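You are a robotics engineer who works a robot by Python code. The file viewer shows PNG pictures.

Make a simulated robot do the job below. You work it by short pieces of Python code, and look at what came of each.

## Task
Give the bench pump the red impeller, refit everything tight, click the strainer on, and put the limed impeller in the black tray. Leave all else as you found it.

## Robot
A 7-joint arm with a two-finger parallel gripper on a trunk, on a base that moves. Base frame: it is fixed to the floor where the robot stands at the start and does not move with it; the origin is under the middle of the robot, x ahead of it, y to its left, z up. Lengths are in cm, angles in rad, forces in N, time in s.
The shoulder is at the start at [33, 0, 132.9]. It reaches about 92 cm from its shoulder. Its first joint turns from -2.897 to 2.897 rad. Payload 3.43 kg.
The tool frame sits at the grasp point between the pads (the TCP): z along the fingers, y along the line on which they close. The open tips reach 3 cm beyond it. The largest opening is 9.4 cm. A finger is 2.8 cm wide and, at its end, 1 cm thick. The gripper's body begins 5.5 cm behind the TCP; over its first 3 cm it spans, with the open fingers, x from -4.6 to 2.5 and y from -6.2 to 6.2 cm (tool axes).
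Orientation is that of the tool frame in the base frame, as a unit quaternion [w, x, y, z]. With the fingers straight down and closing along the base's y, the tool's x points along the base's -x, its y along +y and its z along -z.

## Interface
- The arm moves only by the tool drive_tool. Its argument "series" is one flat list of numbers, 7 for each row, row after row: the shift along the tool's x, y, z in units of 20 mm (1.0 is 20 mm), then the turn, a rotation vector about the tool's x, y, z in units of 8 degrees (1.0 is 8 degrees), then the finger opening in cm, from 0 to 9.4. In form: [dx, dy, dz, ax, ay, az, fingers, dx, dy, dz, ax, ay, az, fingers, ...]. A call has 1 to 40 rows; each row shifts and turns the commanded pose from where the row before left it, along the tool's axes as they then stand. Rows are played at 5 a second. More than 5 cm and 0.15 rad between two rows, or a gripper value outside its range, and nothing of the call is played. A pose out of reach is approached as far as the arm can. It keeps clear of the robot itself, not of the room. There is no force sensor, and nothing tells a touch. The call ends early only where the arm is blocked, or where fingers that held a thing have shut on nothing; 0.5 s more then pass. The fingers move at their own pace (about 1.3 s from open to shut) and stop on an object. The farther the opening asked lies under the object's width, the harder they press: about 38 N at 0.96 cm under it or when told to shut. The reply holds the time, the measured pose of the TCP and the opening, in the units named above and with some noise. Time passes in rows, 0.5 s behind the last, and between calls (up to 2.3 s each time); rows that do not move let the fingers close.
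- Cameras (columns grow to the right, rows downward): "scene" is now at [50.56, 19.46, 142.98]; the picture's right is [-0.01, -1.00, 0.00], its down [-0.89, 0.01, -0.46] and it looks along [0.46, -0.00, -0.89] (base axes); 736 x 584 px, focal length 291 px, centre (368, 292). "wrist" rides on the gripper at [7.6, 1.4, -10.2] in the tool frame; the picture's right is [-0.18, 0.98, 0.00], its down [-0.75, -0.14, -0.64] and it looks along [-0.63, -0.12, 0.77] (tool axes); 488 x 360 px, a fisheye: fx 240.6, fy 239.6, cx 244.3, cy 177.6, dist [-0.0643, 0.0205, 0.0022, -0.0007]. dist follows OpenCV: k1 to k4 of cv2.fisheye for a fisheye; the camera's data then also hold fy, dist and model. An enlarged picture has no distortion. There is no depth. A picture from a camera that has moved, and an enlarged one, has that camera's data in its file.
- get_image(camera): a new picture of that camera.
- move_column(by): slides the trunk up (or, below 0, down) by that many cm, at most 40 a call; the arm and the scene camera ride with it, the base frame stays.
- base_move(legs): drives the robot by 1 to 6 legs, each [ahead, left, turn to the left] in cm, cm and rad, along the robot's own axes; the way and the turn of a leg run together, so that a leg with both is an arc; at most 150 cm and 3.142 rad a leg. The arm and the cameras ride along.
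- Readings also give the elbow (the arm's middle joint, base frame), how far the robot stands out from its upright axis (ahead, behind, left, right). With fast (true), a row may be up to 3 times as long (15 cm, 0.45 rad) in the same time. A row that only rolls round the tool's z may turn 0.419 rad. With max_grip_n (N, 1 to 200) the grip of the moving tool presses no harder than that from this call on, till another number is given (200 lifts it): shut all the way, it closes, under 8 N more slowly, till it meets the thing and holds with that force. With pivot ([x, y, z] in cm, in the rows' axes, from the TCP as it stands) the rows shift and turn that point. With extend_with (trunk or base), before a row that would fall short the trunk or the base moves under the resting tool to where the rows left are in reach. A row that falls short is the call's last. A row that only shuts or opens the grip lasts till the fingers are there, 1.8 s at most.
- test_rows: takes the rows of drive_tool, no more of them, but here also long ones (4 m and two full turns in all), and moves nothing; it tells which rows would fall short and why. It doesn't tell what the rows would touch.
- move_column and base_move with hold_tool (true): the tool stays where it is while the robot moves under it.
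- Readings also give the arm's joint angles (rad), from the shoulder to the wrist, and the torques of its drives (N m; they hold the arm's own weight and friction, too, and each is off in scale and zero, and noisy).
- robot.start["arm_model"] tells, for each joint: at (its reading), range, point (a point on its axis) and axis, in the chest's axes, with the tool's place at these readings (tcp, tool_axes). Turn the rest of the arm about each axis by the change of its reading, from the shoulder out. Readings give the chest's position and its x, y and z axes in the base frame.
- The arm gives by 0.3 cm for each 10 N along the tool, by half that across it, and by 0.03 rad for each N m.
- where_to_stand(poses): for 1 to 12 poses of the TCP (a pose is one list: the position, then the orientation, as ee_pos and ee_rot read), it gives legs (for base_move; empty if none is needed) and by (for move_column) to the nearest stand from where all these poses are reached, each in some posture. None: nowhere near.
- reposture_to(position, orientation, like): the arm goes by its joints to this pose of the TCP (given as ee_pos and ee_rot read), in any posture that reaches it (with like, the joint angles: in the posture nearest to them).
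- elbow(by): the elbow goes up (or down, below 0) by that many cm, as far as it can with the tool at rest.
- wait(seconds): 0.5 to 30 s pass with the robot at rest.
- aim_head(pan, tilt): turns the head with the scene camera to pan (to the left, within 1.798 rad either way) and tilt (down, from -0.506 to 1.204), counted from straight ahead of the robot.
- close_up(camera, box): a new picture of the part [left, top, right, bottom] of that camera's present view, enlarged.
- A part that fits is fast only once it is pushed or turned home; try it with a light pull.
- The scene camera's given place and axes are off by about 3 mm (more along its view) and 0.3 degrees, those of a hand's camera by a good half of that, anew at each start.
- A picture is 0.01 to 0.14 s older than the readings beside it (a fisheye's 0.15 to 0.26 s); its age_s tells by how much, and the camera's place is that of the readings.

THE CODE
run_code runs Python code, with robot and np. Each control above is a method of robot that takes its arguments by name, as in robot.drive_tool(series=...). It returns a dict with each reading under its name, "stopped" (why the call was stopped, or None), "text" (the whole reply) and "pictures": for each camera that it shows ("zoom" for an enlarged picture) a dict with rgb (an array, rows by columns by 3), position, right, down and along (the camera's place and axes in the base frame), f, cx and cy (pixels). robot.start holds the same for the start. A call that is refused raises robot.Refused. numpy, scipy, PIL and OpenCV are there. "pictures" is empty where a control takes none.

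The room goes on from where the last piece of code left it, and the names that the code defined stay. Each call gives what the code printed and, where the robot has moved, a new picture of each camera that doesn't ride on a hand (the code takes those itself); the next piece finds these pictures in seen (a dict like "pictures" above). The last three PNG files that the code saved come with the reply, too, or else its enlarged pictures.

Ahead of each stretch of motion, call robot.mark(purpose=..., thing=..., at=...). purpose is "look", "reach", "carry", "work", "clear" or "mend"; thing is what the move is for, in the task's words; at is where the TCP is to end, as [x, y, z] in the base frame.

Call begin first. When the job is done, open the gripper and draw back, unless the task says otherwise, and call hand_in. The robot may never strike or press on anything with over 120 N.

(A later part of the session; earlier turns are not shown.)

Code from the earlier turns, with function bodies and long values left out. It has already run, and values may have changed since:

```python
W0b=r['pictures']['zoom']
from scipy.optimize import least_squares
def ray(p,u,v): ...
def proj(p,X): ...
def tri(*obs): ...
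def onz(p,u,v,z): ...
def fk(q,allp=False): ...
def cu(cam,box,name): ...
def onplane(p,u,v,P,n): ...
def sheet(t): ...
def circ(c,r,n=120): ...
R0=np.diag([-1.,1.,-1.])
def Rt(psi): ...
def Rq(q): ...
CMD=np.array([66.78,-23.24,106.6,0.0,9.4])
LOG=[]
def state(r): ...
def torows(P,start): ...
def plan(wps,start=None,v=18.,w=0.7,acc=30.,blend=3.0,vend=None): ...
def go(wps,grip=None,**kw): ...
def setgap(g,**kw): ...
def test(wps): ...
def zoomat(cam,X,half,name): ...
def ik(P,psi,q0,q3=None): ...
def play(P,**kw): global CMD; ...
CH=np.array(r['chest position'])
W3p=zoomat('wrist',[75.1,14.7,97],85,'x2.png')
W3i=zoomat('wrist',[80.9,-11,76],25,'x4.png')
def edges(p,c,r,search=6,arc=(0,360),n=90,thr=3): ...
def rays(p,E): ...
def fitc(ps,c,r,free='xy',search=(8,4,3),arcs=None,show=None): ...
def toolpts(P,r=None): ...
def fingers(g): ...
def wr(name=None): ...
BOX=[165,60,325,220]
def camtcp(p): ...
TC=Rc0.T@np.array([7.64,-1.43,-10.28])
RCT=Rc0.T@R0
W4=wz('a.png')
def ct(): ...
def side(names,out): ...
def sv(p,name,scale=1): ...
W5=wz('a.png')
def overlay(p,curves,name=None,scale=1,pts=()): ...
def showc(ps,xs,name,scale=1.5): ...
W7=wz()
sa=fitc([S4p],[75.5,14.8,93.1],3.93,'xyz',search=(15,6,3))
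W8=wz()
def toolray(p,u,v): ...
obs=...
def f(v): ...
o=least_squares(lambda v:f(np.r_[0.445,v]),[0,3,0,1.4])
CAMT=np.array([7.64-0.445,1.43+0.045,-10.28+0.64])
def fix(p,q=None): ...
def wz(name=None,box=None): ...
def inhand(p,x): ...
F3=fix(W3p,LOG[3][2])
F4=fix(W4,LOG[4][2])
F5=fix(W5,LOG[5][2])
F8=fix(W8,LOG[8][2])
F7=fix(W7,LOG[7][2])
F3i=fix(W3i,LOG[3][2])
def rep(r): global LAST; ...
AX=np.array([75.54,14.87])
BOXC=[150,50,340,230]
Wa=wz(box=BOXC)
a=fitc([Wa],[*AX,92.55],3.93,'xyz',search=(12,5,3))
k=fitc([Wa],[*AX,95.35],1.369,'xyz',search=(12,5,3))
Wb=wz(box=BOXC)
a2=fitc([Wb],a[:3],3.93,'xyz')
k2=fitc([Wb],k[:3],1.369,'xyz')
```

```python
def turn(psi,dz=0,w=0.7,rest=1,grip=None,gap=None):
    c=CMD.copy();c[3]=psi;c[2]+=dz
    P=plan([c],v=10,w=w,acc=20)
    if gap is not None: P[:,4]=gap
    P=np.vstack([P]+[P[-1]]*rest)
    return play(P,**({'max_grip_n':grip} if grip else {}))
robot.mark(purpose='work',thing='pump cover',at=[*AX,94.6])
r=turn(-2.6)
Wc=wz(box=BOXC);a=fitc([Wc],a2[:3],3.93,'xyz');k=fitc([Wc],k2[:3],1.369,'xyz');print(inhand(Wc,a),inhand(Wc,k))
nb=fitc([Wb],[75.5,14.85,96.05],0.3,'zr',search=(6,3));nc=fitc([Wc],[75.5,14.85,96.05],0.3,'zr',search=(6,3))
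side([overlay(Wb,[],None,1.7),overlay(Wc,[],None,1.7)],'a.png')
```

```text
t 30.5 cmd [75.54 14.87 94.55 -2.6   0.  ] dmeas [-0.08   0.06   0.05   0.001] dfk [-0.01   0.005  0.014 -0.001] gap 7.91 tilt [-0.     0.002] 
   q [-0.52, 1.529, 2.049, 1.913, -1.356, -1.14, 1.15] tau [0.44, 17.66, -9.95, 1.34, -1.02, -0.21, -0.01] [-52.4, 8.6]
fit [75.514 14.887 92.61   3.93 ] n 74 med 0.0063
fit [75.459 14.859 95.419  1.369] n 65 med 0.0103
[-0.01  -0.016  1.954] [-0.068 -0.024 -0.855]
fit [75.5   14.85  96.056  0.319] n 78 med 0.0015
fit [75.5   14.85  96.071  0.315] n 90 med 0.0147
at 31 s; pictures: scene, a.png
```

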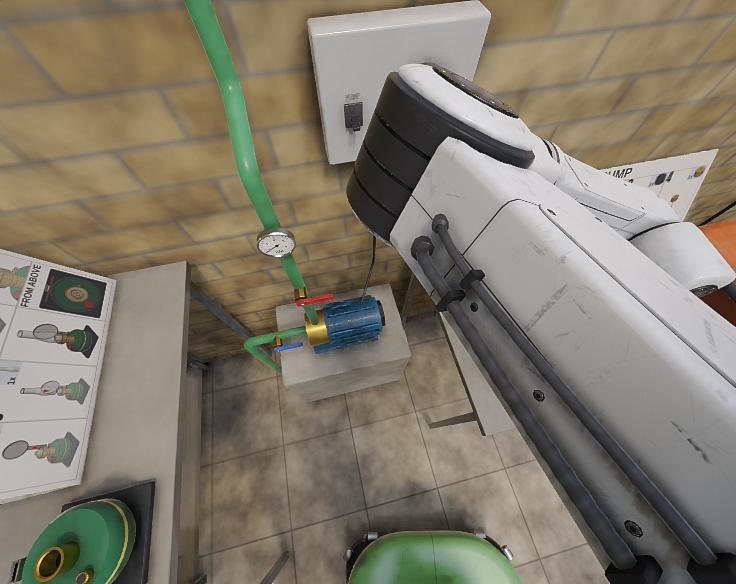

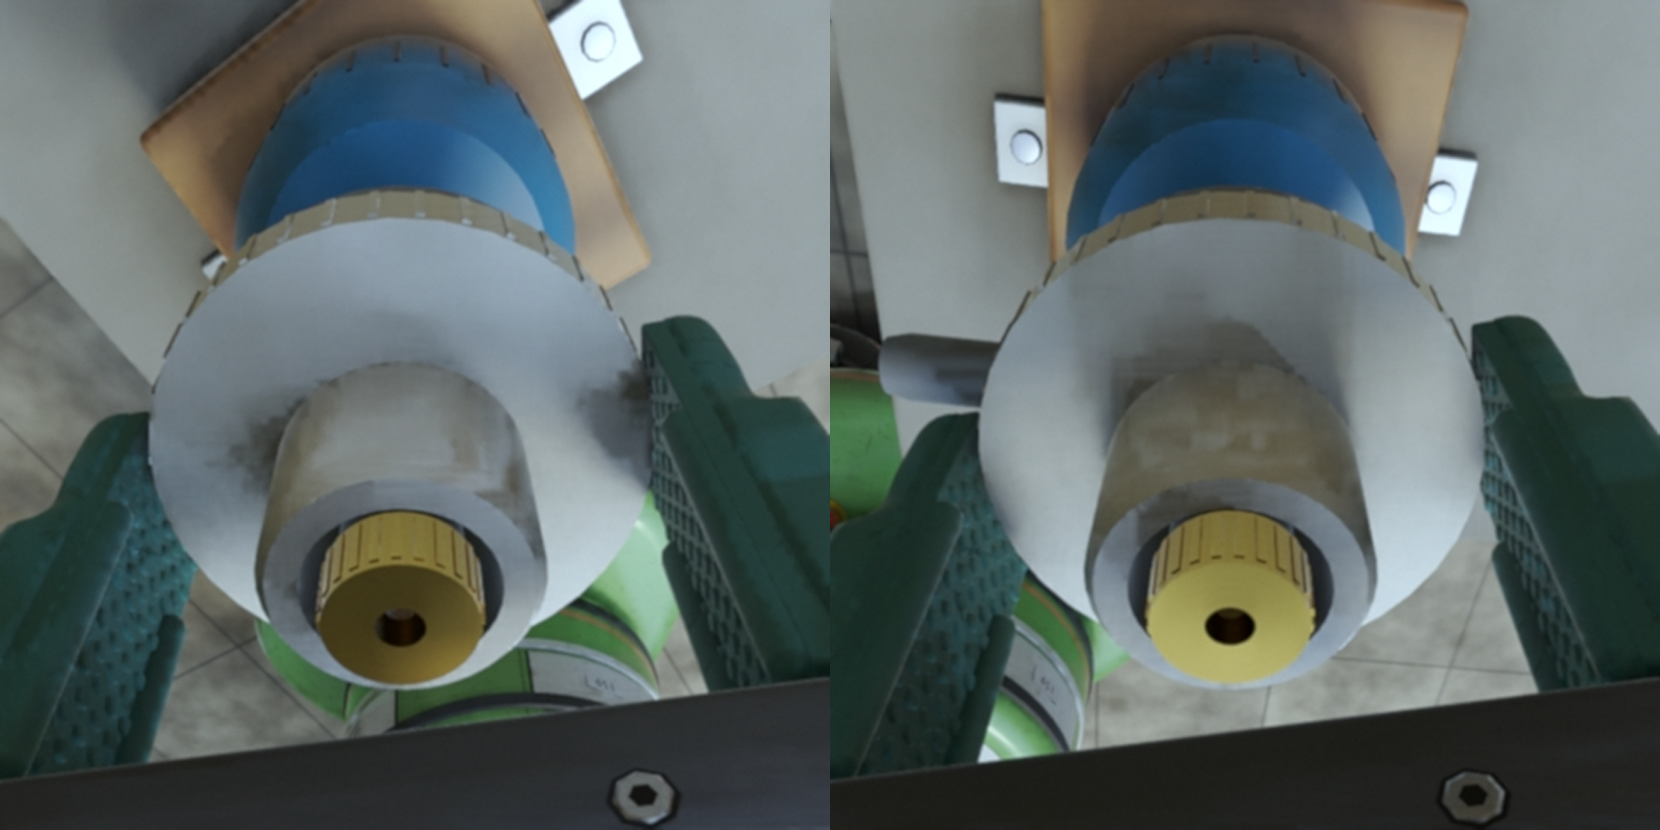

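```python
def axial(p,z0,r,xy=(0,0),arc=(0,360),search=(10,5,3)):
    # height of a circle on the tool's axis, in the tool frame
    q=dict(p);R=p['R'];q['position']=R0@CAMT;q['right'],q['down'],q['along']=(R0@RCT.T).T
    return fitc([q],[-xy[0],xy[1],z0],r,'yzr',arcs=[arc],search=search)
print(axial(Wb,1.55,0.317),axial(Wc,1.5,0.317))
r=turn(0.0,dz=0.035+0.124+0.2)
Wd=wz(box=BOXC);axial(Wd,1.3,0.317);axial(Wd,-1.95,3.93);print(r['elbow'])
sv(Wd,'a.png',1.7)
```

```text
fit [ 0.    -0.003  1.579  0.317] n 75 med 0.0021
fit [ 0.    -0.012  1.546  0.313] n 90 med 0.0008
[ 0.    -0.003  1.579  0.317] [ 0.    -0.012  1.546  0.313]
t 35.2 cmd [75.54  14.87  94.909  0.     0.   ] dmeas [-0.01   0.13  -0.159  0.   ] dfk [-0.12  -0.002 -0.374 -0.   ] gap 7.91 tilt [ 0.    -0.001] 
   q [-0.641, 1.274, 1.845, 1.927, -1.194, -1.429, -1.354] tau [0.03, 16.4, -11.02, 4.85, -2.14, -0.62, 0.01] [-52.4, 8.6]
fit [ 0.    -0.007  1.428  0.322] n 88 med 0.002
fit [ 0.    -0.009 -1.94   3.924] n 73 med 0.0078
[71.37, 47.17, 120.94]
at 35 s; pictures: scene, a.png
```

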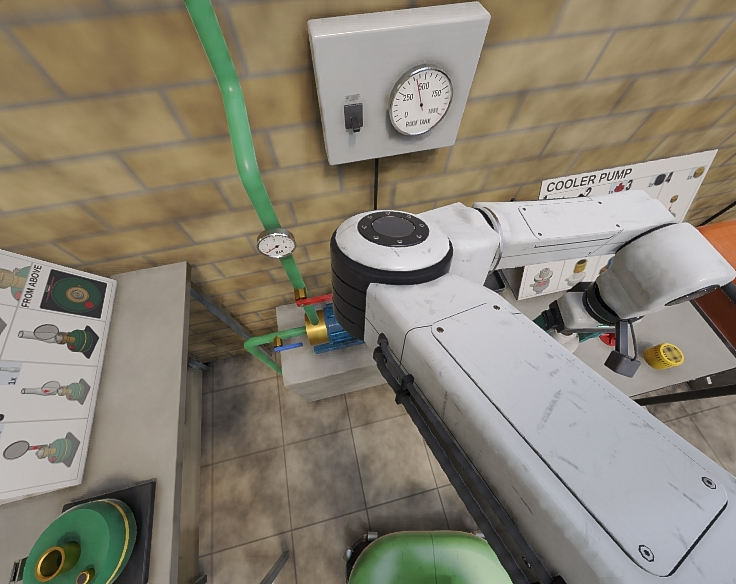

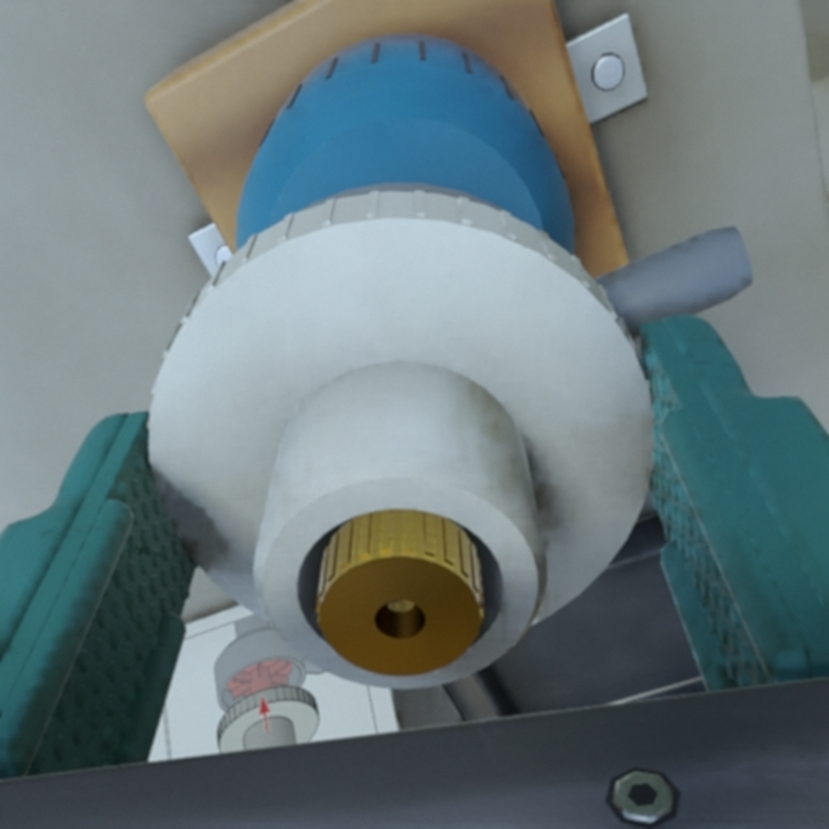

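```python
r=turn(1.55,dz=0.074)
We=wz(box=BOXC);axial(We,1.3,0.317);axial(We,-1.95,3.93);print(r['elbow'])
sv(We,'a.png',1.4)
```

```text
t 38.3 cmd [75.54  14.87  94.983  1.55   0.   ] dmeas [-0.07   0.11  -0.403  0.002] dfk [-0.091 -0.022 -0.29   0.002] gap 7.91 tilt [0.    0.002] 
   q [-0.712, 1.038, 1.672, 1.943, -1.038, -1.676, -2.782] tau [0.24, 15.0, -11.02, 6.06, -2.09, -0.4, 0.09] [-52.4, 8.6]
fit [ 0.    -0.007  1.35   0.326] n 90 med 0.0059
fit [ 0.    -0.013 -1.94   3.925] n 69 med 0.0088
[67.28, 46.86, 113.79]
at 38 s; pictures: scene, a.png
```

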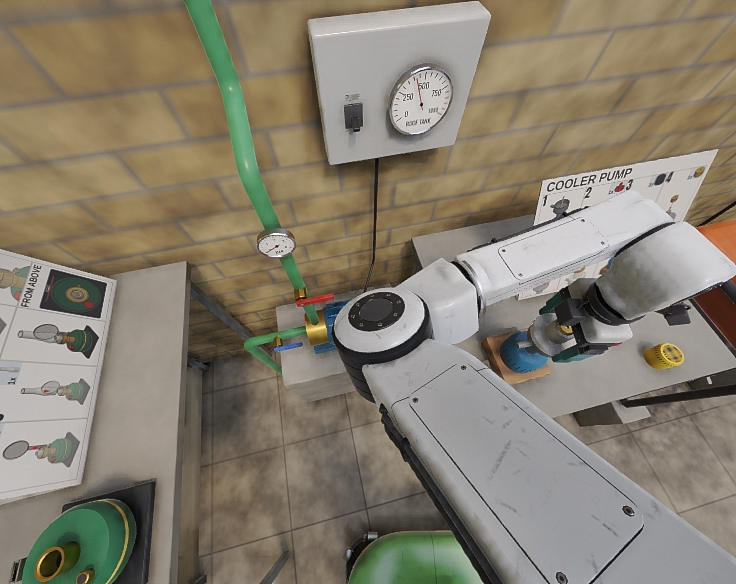

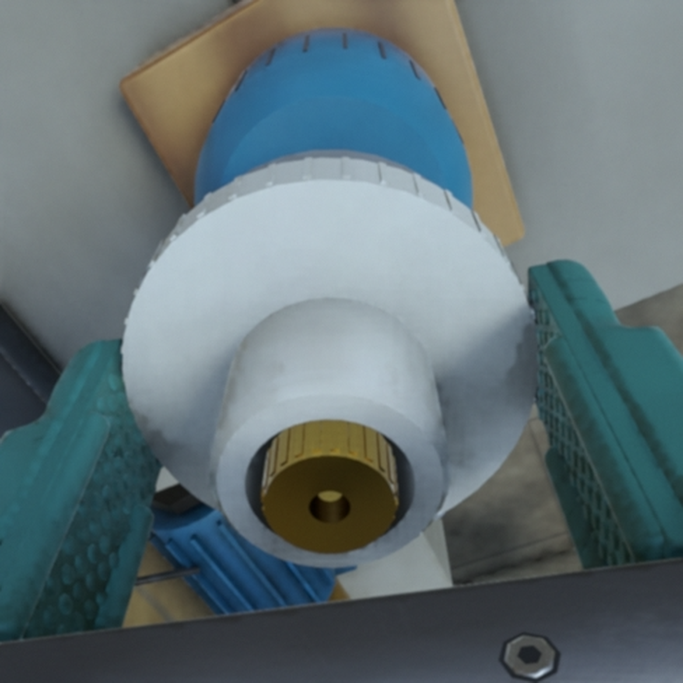

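```python
def rollrows(c0,psi,step=0.36):
    d=psi-c0[3];n=int(np.ceil(abs(d)/step))+1
    w=np.ones(n);w[0]=w[-1]=0.5 if n>2 else 1;s=np.cumsum(w)/w.sum()
    P=np.tile(c0,(n,1));P[:,3]=c0[3]+d*s;return P
def regrip(psi,z,gopen,grip=None,close=True):
    c=CMD.copy();rows=[]
    if abs(z-c[2])>1e-6: c[2]=z;rows.append(c.copy())
    c[4]=gopen;rows.append(c.copy())
    P=np.vstack([rows,rollrows(c,psi)])
    e=P[-1].copy()
    if close: P=np.vstack([P,e]);e[4]=0
    P=np.vstack([P,e])
    return play(P,**({'max_grip_n':grip} if grip else {}))
COVTURN=4.85
r=regrip(-4.2,94.78,9.4)
Wf=wz(box=BOXC);axial(Wf,1.3,0.317);axial(Wf,-1.95,3.93);print(r['elbow'])
sv(Wf,'a.png',1.4)
```

```text
t 44.4 cmd [75.54 14.87 94.78 -4.2   0.  ] dmeas [ 0.09   0.12  -0.02  -0.003] dfk [ 0.017 -0.026  0.095 -0.004] gap 7.84 tilt [-0.003  0.004] 
   q [-0.457, 1.634, 2.14, 1.911, -1.433, -1.019, 2.73] tau [0.44, 17.99, -8.83, 0.14, -0.72, -0.08, 0.03] [-52.4, 8.6]
fit [0.    0.001 1.216 0.322] n 86 med 0.0037
fit [ 0.    -0.017 -2.105  3.928] n 72 med 0.0064
[75.62, 42.89, 133.22]
at 44 s; pictures: scene, a.png
```

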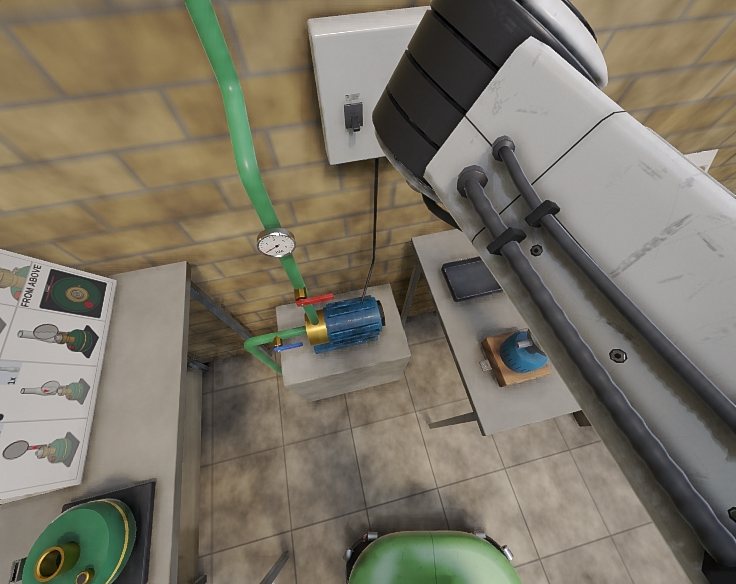

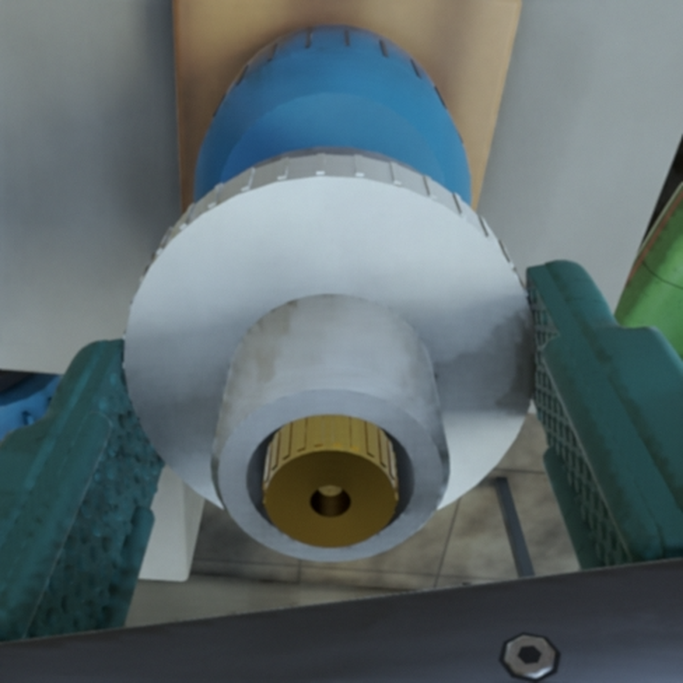

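```python
r=turn(-2.1,dz=0.1+0.3)
Wg=wz(box=BOXC);axial(Wg,1.0,0.317);axial(Wg,-2.1,3.93);print(r['elbow'])
sv(Wg,'a.png',1.4)
```

```text
t 48.3 cmd [75.54 14.87 95.18 -2.1   0.  ] dmeas [ 0.04   0.06  -0.28  -0.003] dfk [-0.092  0.008 -0.119 -0.004] gap 7.84 tilt [ 0.001 -0.002] 
   q [-0.538, 1.513, 2.021, 1.925, -1.346, -1.171, 0.658] tau [0.61, 18.64, -11.97, 2.57, -1.69, -0.3, -0.06] [-52.4, 8.6]
fit [ 0.    -0.006  1.096  0.313] n 79 med 0.0009
fit [ 0.    -0.019 -2.108  3.934] n 69 med 0.0069
[74.57, 45.26, 129.04]
at 48 s; pictures: scene, a.png
```

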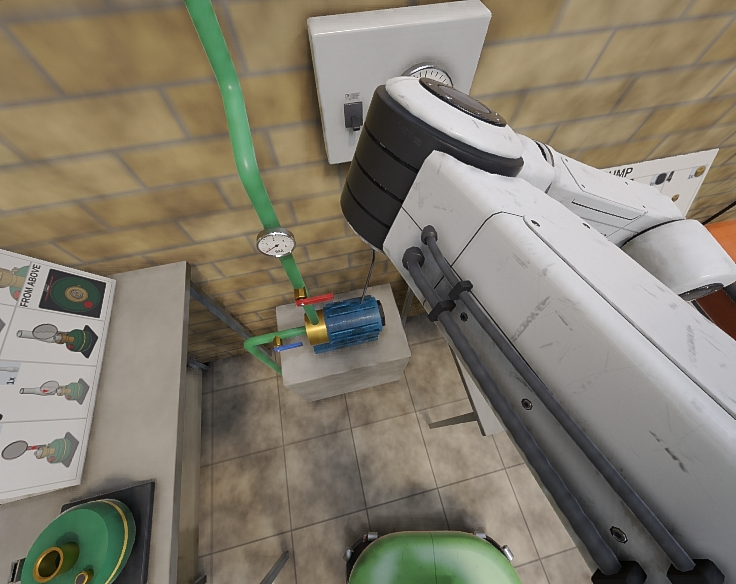

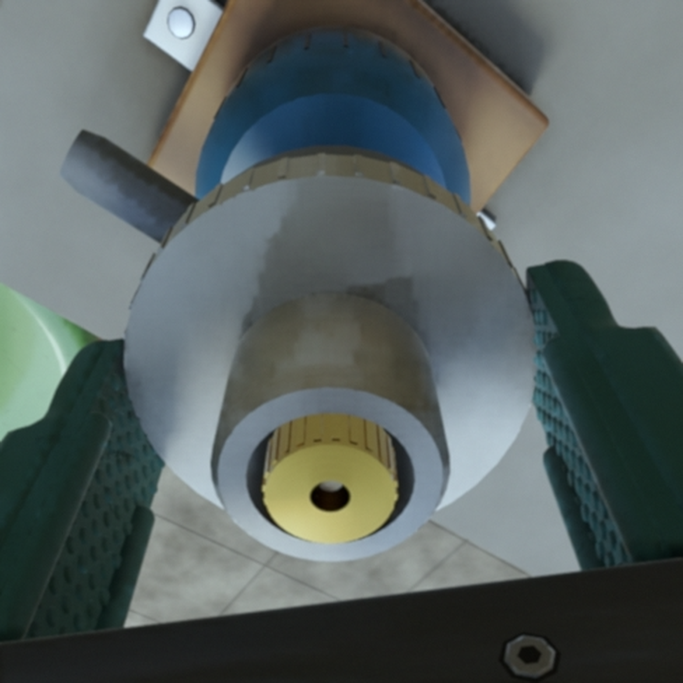

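```python
r=turn(0.7,dz=0.134)
Wh=wz(box=BOXC);print(onz(Wh,235,350,96.05));axial(Wh,0.85,0.317,search=(10,4,3));axial(Wh,-2.1,3.93);print(r['elbow'])
sv(Wh,'a.png',1.4)
```

```text
t 53.2 cmd [75.54  14.87  95.314  0.7    0.   ] dmeas [ 0.07   0.05  -0.204  0.005] dfk [-0.033 -0.028 -0.289  0.006] gap 7.84 tilt [0.001 0.002] 
   q [-0.661, 1.216, 1.789, 1.934, -1.161, -1.506, -2.032] tau [0.62, 16.43, -12.42, 5.68, -2.48, -0.4, -0.05] [-52.4, 8.6]
[75.452 14.793 96.05 ]
fit [ 0.    -0.005  0.959  0.323] n 90 med 0.0046
fit [ 0.    -0.016 -2.102  3.935] n 69 med 0.0059
[70.32, 47.47, 119.49]
at 53 s; pictures: scene, a.png
```

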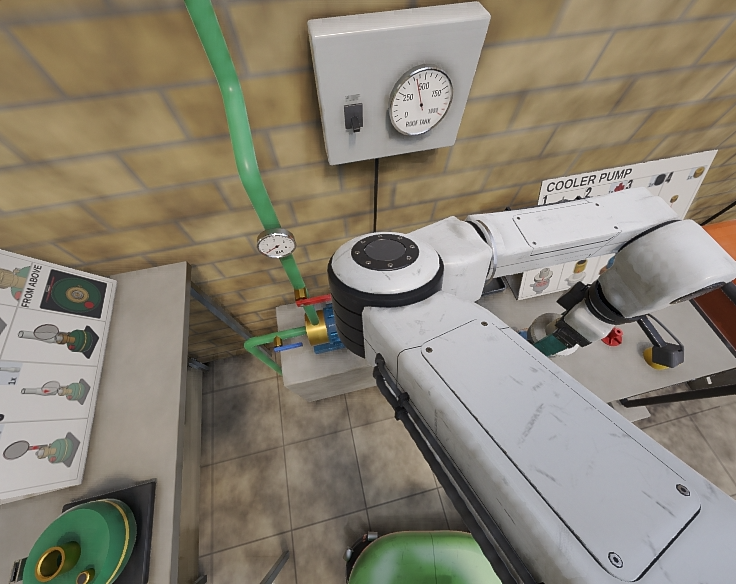

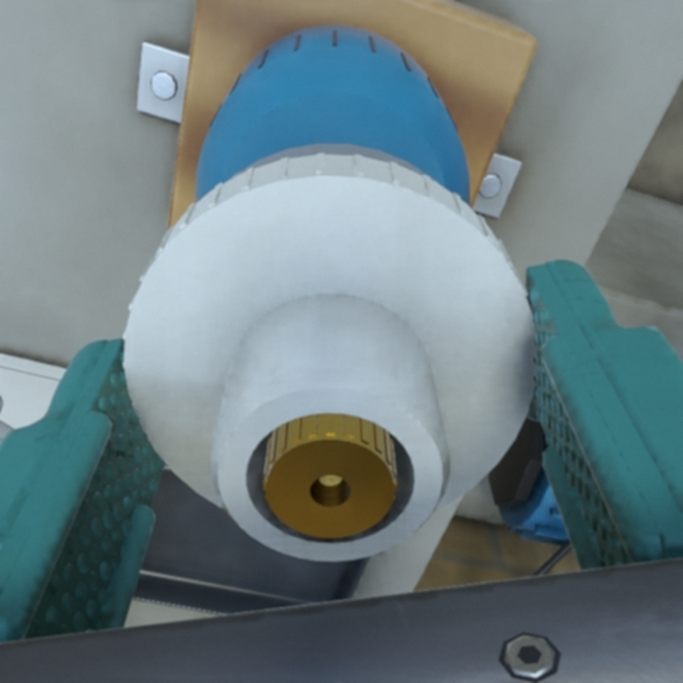

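```python
r=turn(1.62,dz=0.044)
Wh=wz(box=BOXC);axial(Wh,0.85,0.317,search=(10,4,3));axial(Wh,-2.1,3.93);print(r['elbow'])
sv(Wh,'a.png',1)
```

```text
t 55.5 cmd [75.54  14.87  95.358  1.62   0.   ] dmeas [ 0.06   0.05  -0.208  0.005] dfk [-0.044 -0.034 -0.218  0.004] gap 7.84 tilt [-0.001  0.   ] 
   q [-0.702, 1.075, 1.686, 1.944, -1.07, -1.651, -2.875] tau [0.3, 16.34, -12.75, 5.32, -1.87, -0.11, 0.08] [-52.4, 8.6]
fit [ 0.    -0.006  0.913  0.326] n 89 med 0.0062
fit [ 0.    -0.015 -2.107  3.934] n 69 med 0.0069
[68.35, 46.92, 114.96]
at 56 s; pictures: scene, a.png
```

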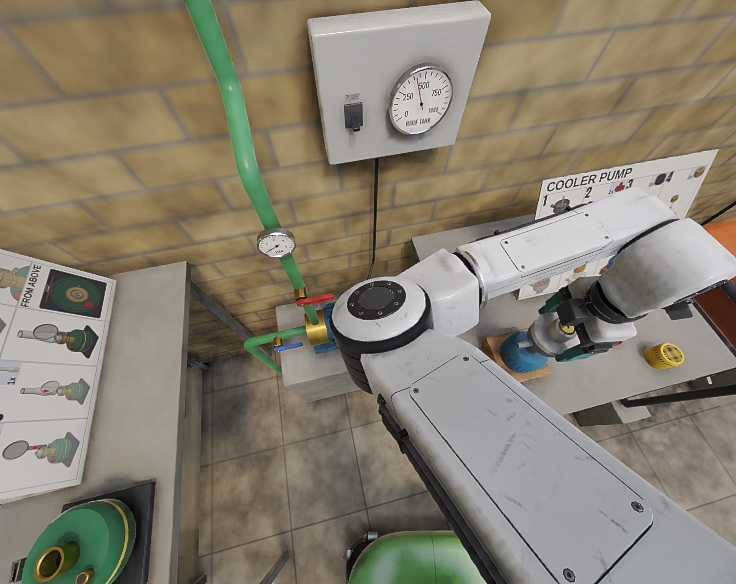

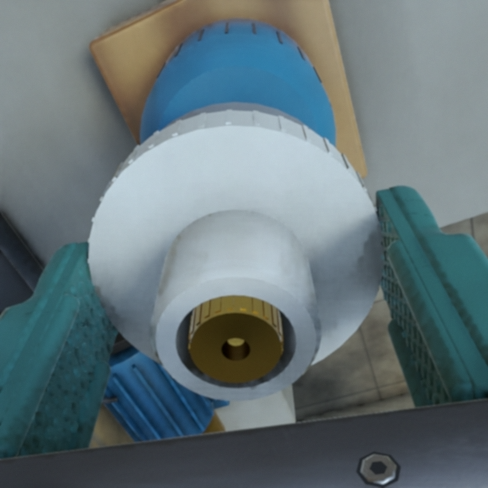

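```python
COVTURN=4.85+5.82
r=regrip(-4.2,95.0,9.4)
Wf=wz(box=BOXC);axial(Wf,1.0,0.317);axial(Wf,-2.0,3.93)
r=turn(-2.0,dz=0.105+0.3)
Wh=wz(box=BOXC);axial(Wh,0.8,0.317,search=(10,4,3));axial(Wh,-2.05,3.93);print(r['elbow'])
sv(Wh,'a.png',1.4)
```

```text
t 61.5 cmd [75.54 14.87 95.   -4.2   0.  ] dmeas [-0.07   0.12   0.15  -0.005] dfk [-0.007  0.006 -0.003 -0.003] gap 7.87 tilt [0.005 0.001] 
   q [-0.459, 1.639, 2.14, 1.92, -1.424, -1.014, 2.719] tau [0.89, 16.59, -7.73, 1.64, -1.37, -0.21, 0.04] [-52.4, 8.6]
fit [ 0.    -0.02   0.887  0.323] n 88 med 0.006
fit [ 0.    -0.005 -2.111  3.921] n 71 med 0.0063
t 65.6 cmd [75.54  14.87  95.405 -2.     0.   ] dmeas [-0.01  -0.03   0.095  0.   ] dfk [-0.086 -0.029  0.155 -0.001] gap 7.87 tilt [-0.001  0.001] 
   q [-0.539, 1.518, 2.011, 1.929, -1.356, -1.182, 0.557] tau [0.31, 16.93, -8.64, 1.64, -0.86, -0.16, 0.01] [-52.4, 8.6]
fit [0.    0.033 0.484 0.317] n 87 med 0.0016
fit [ 0.    -0.004 -2.117  3.922] n 75 med 0.0083
[74.1, 45.22, 129.27]
at 66 s; pictures: scene, a.png
```

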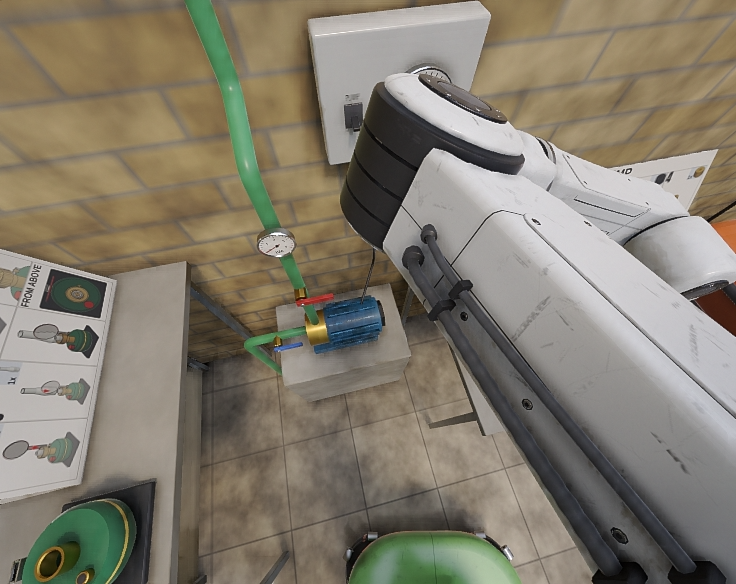

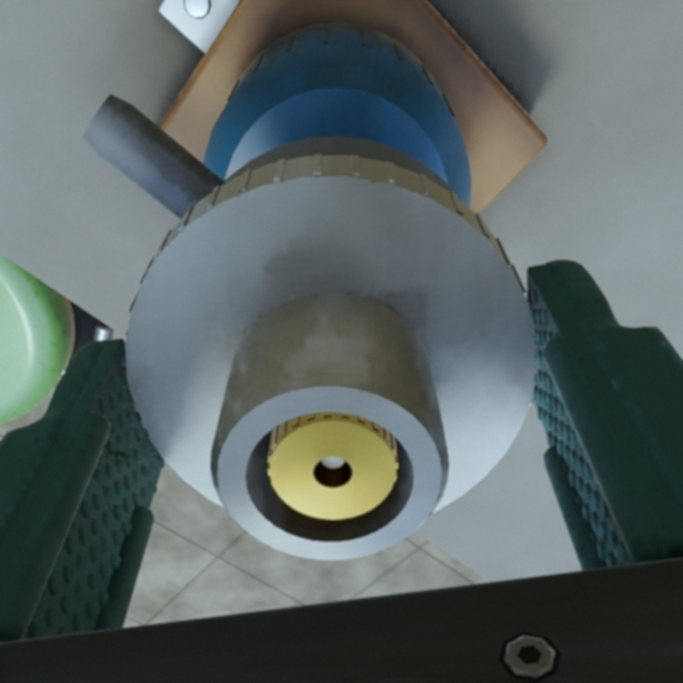

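```python
COVTURN=12.87
PC=np.array([72.3,-7.5])
robot.mark(purpose='carry',thing='pump cover',at=[*PC,77.3])
P=plan([[*AX,102.5,-2.0,0],[73,0,102,-2.55,0],[*PC,90,-2.95,0],[*PC,78.3,-3.14,0]],blend=[2.0,7,5],v=20,w=0.72,acc=22)
P=np.vstack([P,P[-1]])
r=play(P);print(r['elbow'])
Wh=wz(box=BOXC);axial(Wh,-2.1,3.93)
S5c=zoomat('scene',[*PC,76],28,None);S5p=zoomat('scene',[75.5,14.9,93],30,None)
side([S5c['rgb'],S5p['rgb']],'a.png');wr('b.png');
```

```text
t 69.4 cmd [72.3  -7.5  78.3  -3.14  0.  ] dmeas [-0.21  0.09  0.08  0.  ] dfk [-0.221 -0.031  0.052  0.001] gap 7.87 tilt [0.001 0.001] 
   q [0.175, 1.183, 2.049, 1.187, -1.342, -1.005, 1.614] tau [1.0, 20.2, -7.53, 1.3, -0.69, -0.12, -0.05] [-52.4, 8.6]
[73.67, 19.93, 117.28]
fit [ 0.    -0.005 -2.108  3.921] n 73 med 0.0055
at 69 s; pictures: scene, a.png, b.png
```

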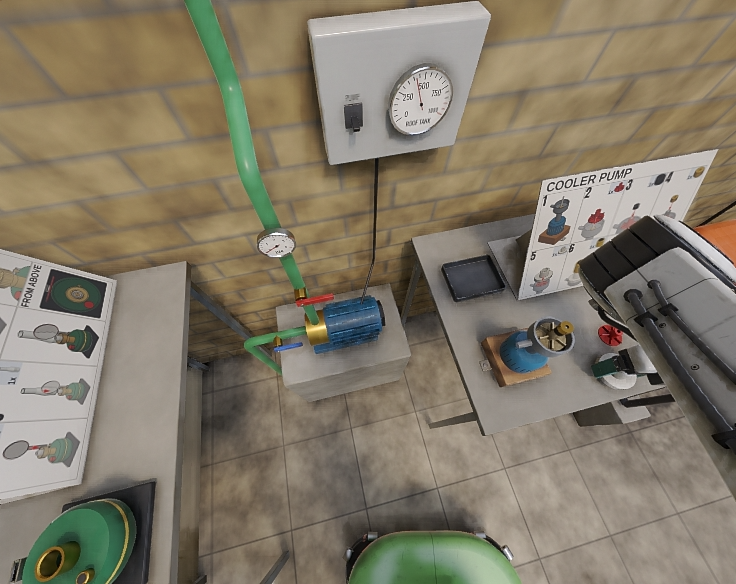

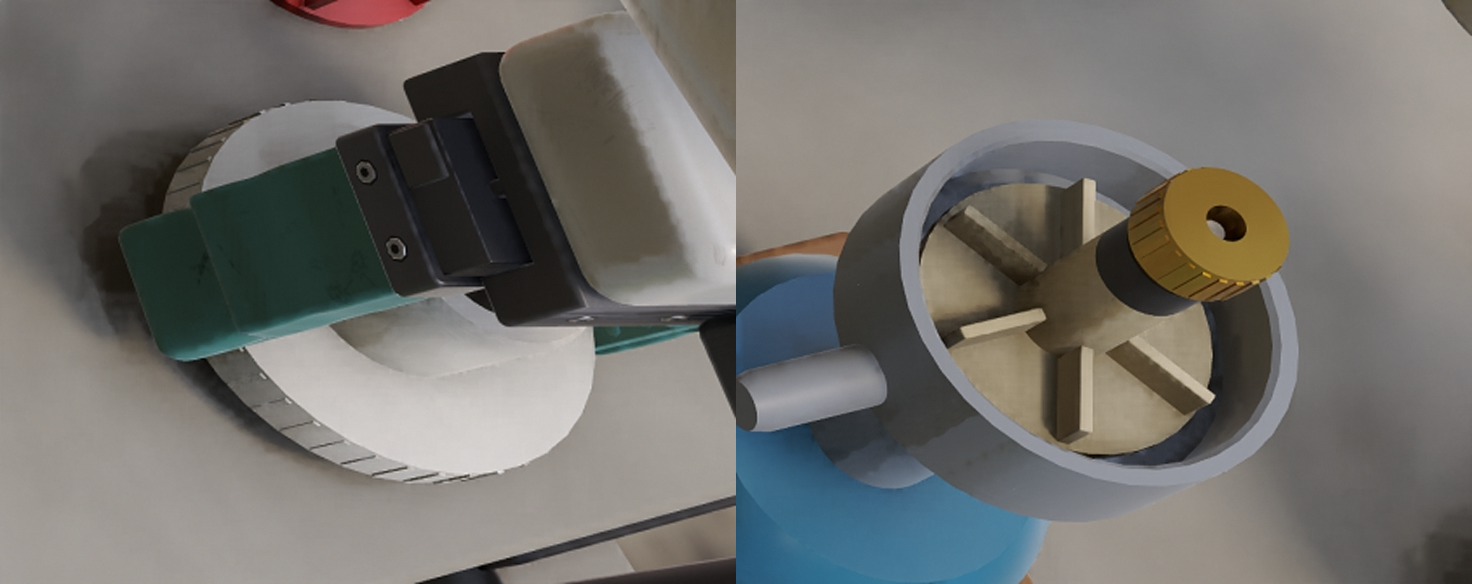

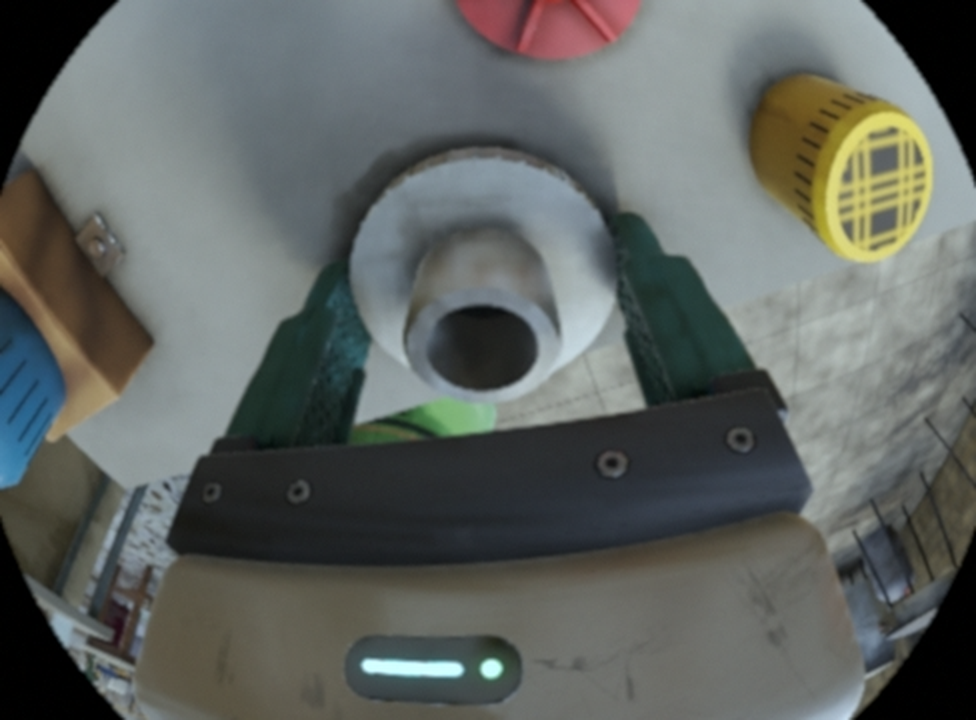

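```python
SA=sa[:2];DZS=92.56-93.337
b1=fitc([S5p],[*SA,93.0],3.55,'zr',arcs=[(70,170)],search=(6,3))
b1b=fitc([S5p],[*SA,93.0],3.55,'zr',search=(6,3))
b2=fitc([S5p],[*SA,96.84],1.035,'zr',search=(5,3))
b3=fitc([S5p],[*SA,95.7],1.06,'z',arcs=[(70,170)],search=(8,3))
b4=fitc([S5p],[*SA,94.6],0.9,'z',arcs=[(70,170)],search=(10,3))
b5=fitc([S5p],[*SA,91.8],2.7,'z',arcs=[(200,290)],search=(10,3))
showc([S5p],[b1b,b2,b3,b4,b5],'a.png',1.7);print([round(b[2]+DZS,2) for b in (b1b,b2,b3,b4,b5)])
r=play([[*PC,77.95,-3.14,0],[*PC,77.6,-3.14,0],[*PC,77.4,-3.14,0],[*PC,77.3,-3.14,0],[*PC,77.3,-3.14,0]])
robot.mark(purpose='clear',thing='pump cover',at=[*PC,84])
r=setgap(9.4)
Wh=wz(box=BOXC);cv=fitc([Wh],[*PC,75.2],3.93,'xyz',search=(12,5,3));print(inhand(Wh,cv));sv(Wh,'b.png')
```

```text
fit [75.433 15.001 92.904  3.523] n 90 med 0.0028
fit [75.433 15.001 92.926  3.535] n 78 med 0.0048
fit [75.433 15.001 96.833  1.035] n 81 med 0.0026
fit [75.433 15.001 95.792  1.06 ] n 86 med 0.003
fit [75.433 15.001 94.508  0.9  ] n 90 med 0.0018
fit [75.433 15.001 91.767  2.7  ] n 50 med 0.0109
[np.float64(92.15), np.float64(96.06), np.float64(95.01), np.float64(93.73), np.float64(90.99)]
t 70.7 cmd [72.3  -7.5  77.3  -3.14  0.  ] dmeas [-0.03  0.05  0.1   0.  ] dfk [-0.136 -0.052  0.086  0.001] gap 7.87 tilt [-0.001  0.   ] 
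   q [0.182, 1.162, 2.046, 1.154, -1.339, -0.995, 1.634] tau [0.58, 18.99, -7.67, 1.36, -0.81, -0.13, 0.0] [-52.4, 8.6]
t 71.5 cmd [72.3  -7.5  77.3  -3.14  9.4 ] dmeas [0.08 0.13 0.14 0.  ] dfk [-0.072 -0.04   0.169  0.   ] gap 9.39 tilt [0.001 0.002] 
   q [0.182, 1.164, 2.046, 1.155, -1.339, -0.997, 1.634] tau [0.49, 19.51, -7.36, 1.14, -0.71, -0.05, 0.01] [-52.4, 8.6]
fit [72.208 -7.513 75.093  3.93 ] n 76 med 0.0071
[-0.022 -0.023  2.376]
at 72 s; pictures: scene, a.png, b.png
```

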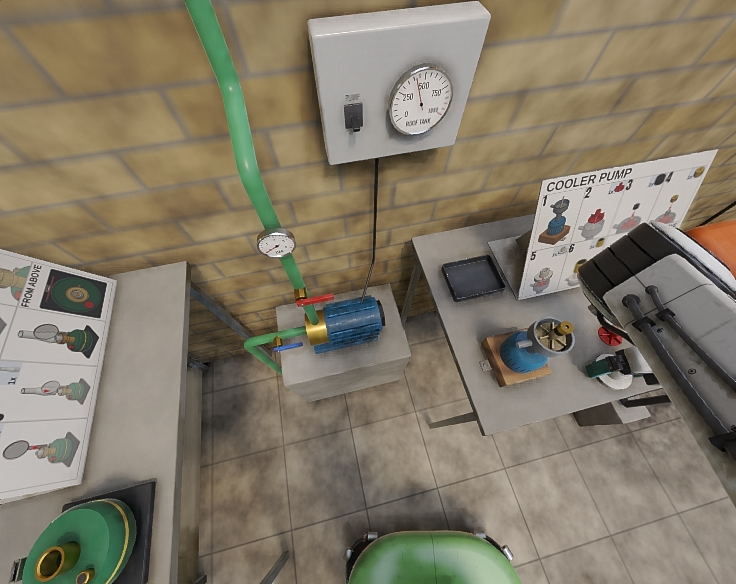

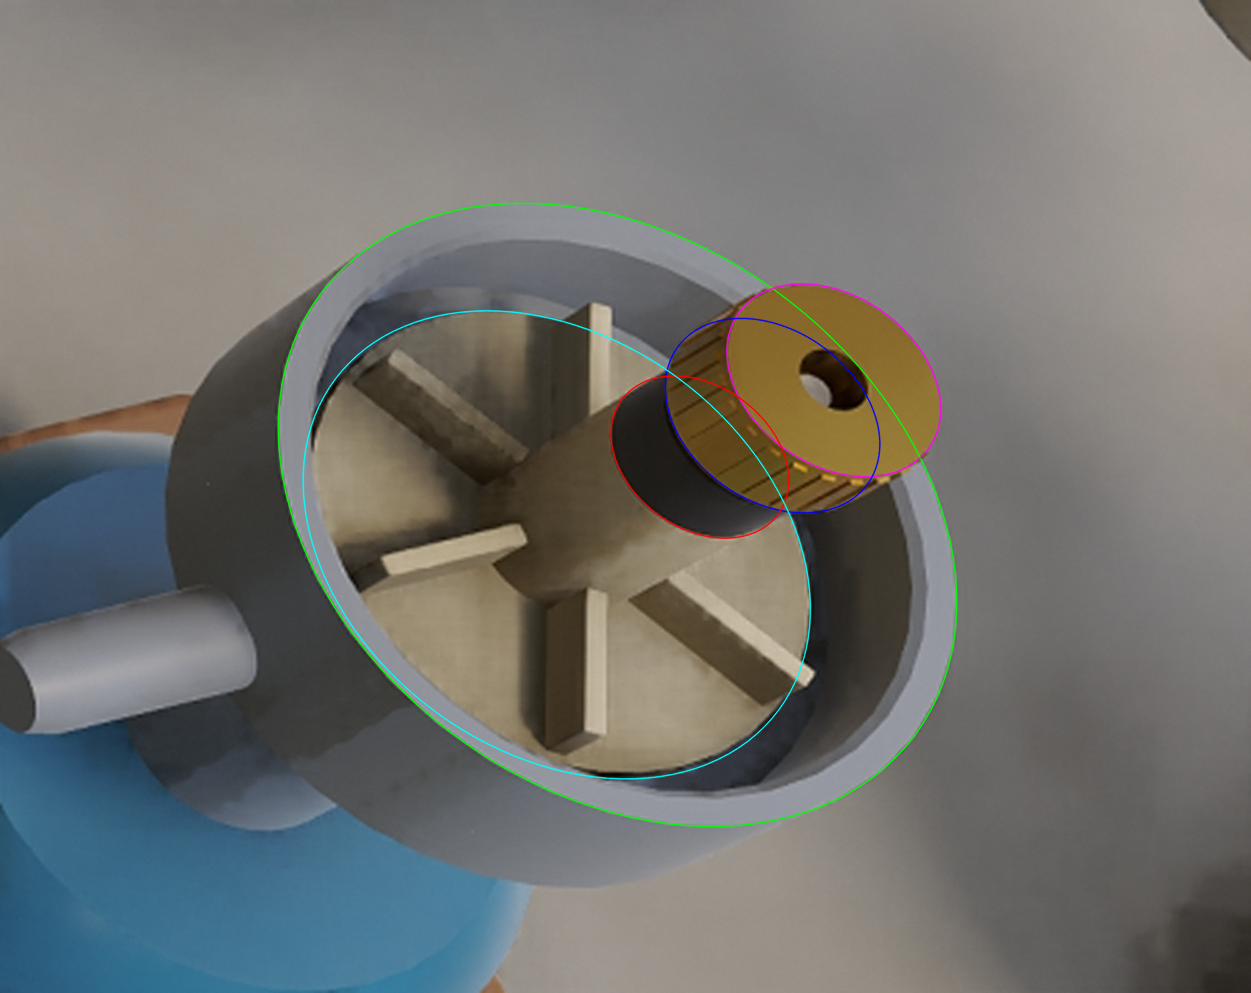

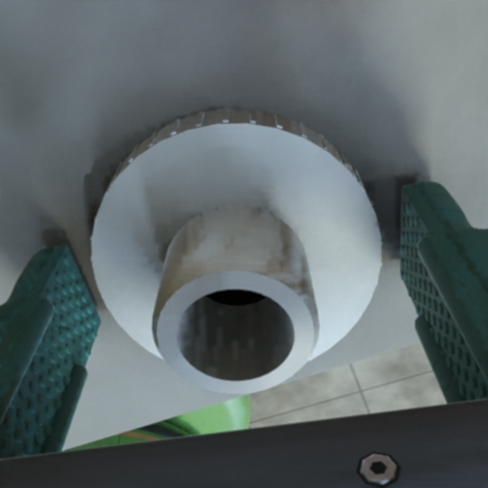

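```python
PC_m=cv[:3].copy();ZB=73.85
robot.mark(purpose='reach',thing='brass nut',at=[*AX,98.1])
P=plan([[*PC,82,-3.14,9.4],[72.3,-7,92,-3.45,7],[74,1,103,-3.8,4.5],[*AX,103,-4.15,3.8],[*AX,98.05,-4.2,3.8]],blend=[2,5,6,3],v=20,w=0.72,acc=22)
P=np.vstack([P,P[-1]])
r=play(P);print(r['elbow'])
BOXN=[195,95,295,195]
Wn=wz(box=BOXN);n1=fitc([Wn],[*AX,96.06],1.035,'xyz',search=(15,5,3));n2=fitc([Wn],n1[:3],0.317,'xyr',search=(6,3));print(inhand(Wn,n1),inhand(Wn,n2));axial(Wn,-2.0,0.317)
showc([Wn],[n1,n2],'a.png',2)
```

```text
t 75.2 cmd [75.54 14.87 98.05 -4.2   3.8 ] dmeas [0.    0.1   0.13  0.007] dfk [-0.005 -0.034 -0.027  0.006] gap 3.79 tilt [0.001 0.001] 
   q [-0.518, 1.62, 2.028, 1.958, -1.436, -1.131, 2.735] tau [0.89, 16.82, -8.2, 0.52, -0.79, -0.06, -0.02] [-52.4, 8.6]
[74.59, 44.49, 133.26]
fit [75.616 14.84  95.855  1.035] n 77 med 0.0026
fit [75.615 14.839 95.855  0.327] n 88 med 0.0006
[ 0.038 -0.07   2.168] [ 0.039 -0.068  2.168]
fit [ 0.    -0.076 -2.232  0.329] n 88 med 0.0012
at 75 s; pictures: scene, a.png
```

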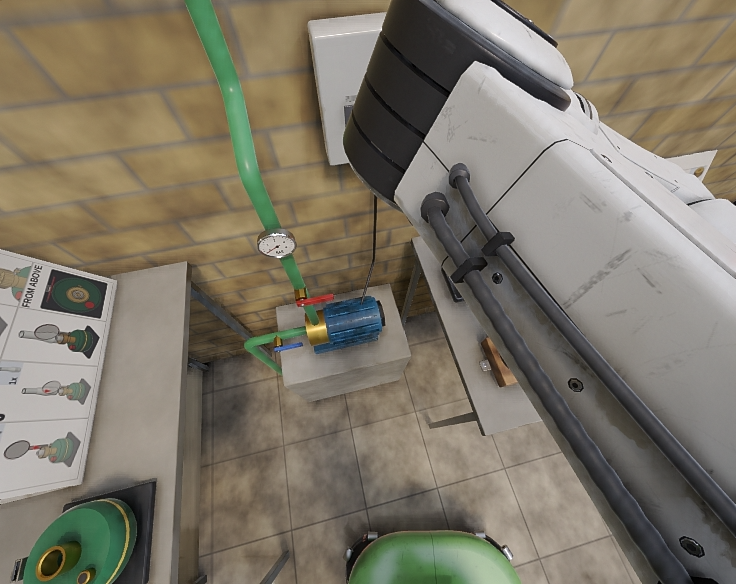

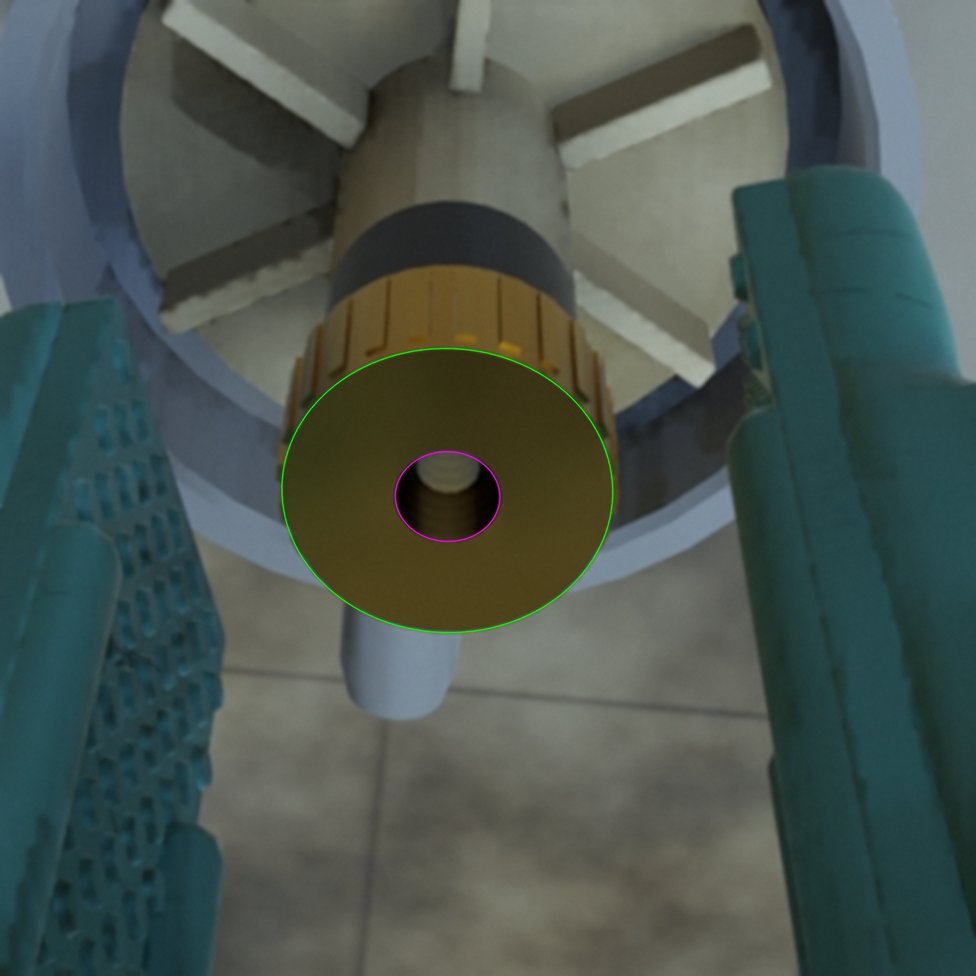

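```python
r=play([[*AX,97.95,-4.2,3.8],[*AX,97.95,-4.2,0]])
N0=wz(box=BOXN);n1=fitc([N0],[*AX,96.0],1.035,'xyz',search=(15,5,3));print(inhand(N0,n1));axial(N0,-2.05,0.317)
def ref(p,z0): return axial(p,z0,0.9,arc=(115,225),search=(12,4,3))
def refz(p,z0,r=0.9,arc=(115,225),search=(12,4,3)):
    q=dict(p);q['position']=R0@CAMT;q['right'],q['down'],q['along']=(R0@RCT.T).T
    return fitc([q],[0,0,z0],r,'yz',arcs=[arc],search=search)
refz(N0,-4.35)
robot.mark(purpose='work',thing='brass nut',at=[*AX,98.1])
r=turn(-3.6)
N1=wz(box=BOXN);axial(N1,-2.05,0.317);refz(N1,-4.35)
side([overlay(N0,[],None,1.7),overlay(N1,[],None,1.7)],'a.png')
```

```text
t 76.1 cmd [75.54 14.87 97.95 -4.2   0.  ] dmeas [0.05  0.11  0.19  0.002] dfk [ 0.025  0.001  0.004 -0.   ] gap 1.93 tilt [0.001 0.001] 
   q [-0.518, 1.62, 2.03, 1.957, -1.435, -1.129, 2.742] tau [0.29, 16.42, -8.48, 0.59, -1.03, 0.1, 0.11] [-52.4, 8.6]
fit [75.547 14.943 95.864  1.035] n 63 med 0.0019
[-0.071 -0.016  2.09 ]
fit [ 0.    -0.    -1.975  0.325] n 88 med 0.0017
fit [ 0.    -0.001 -4.275  0.9  ] n 90 med 0.0026
t 77.9 cmd [75.54 14.87 97.95 -3.6   0.  ] dmeas [0.    0.16  0.16  0.004] dfk [ 0.027 -0.009  0.323  0.003] gap 1.93 tilt [0.003 0.002] 
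   q [-0.531, 1.602, 2.004, 1.962, -1.424, -1.161, 2.142] tau [1.48, 15.81, -7.75, 1.72, -1.17, -0.38, 0.03] [-52.4, 8.6]
fit [ 0.    -0.004 -1.98   0.325] n 89 med 0.0026
fit [ 0.     0.003 -4.275  0.9  ] n 90 med 0.0028
at 78 s; pictures: scene, a.png
```

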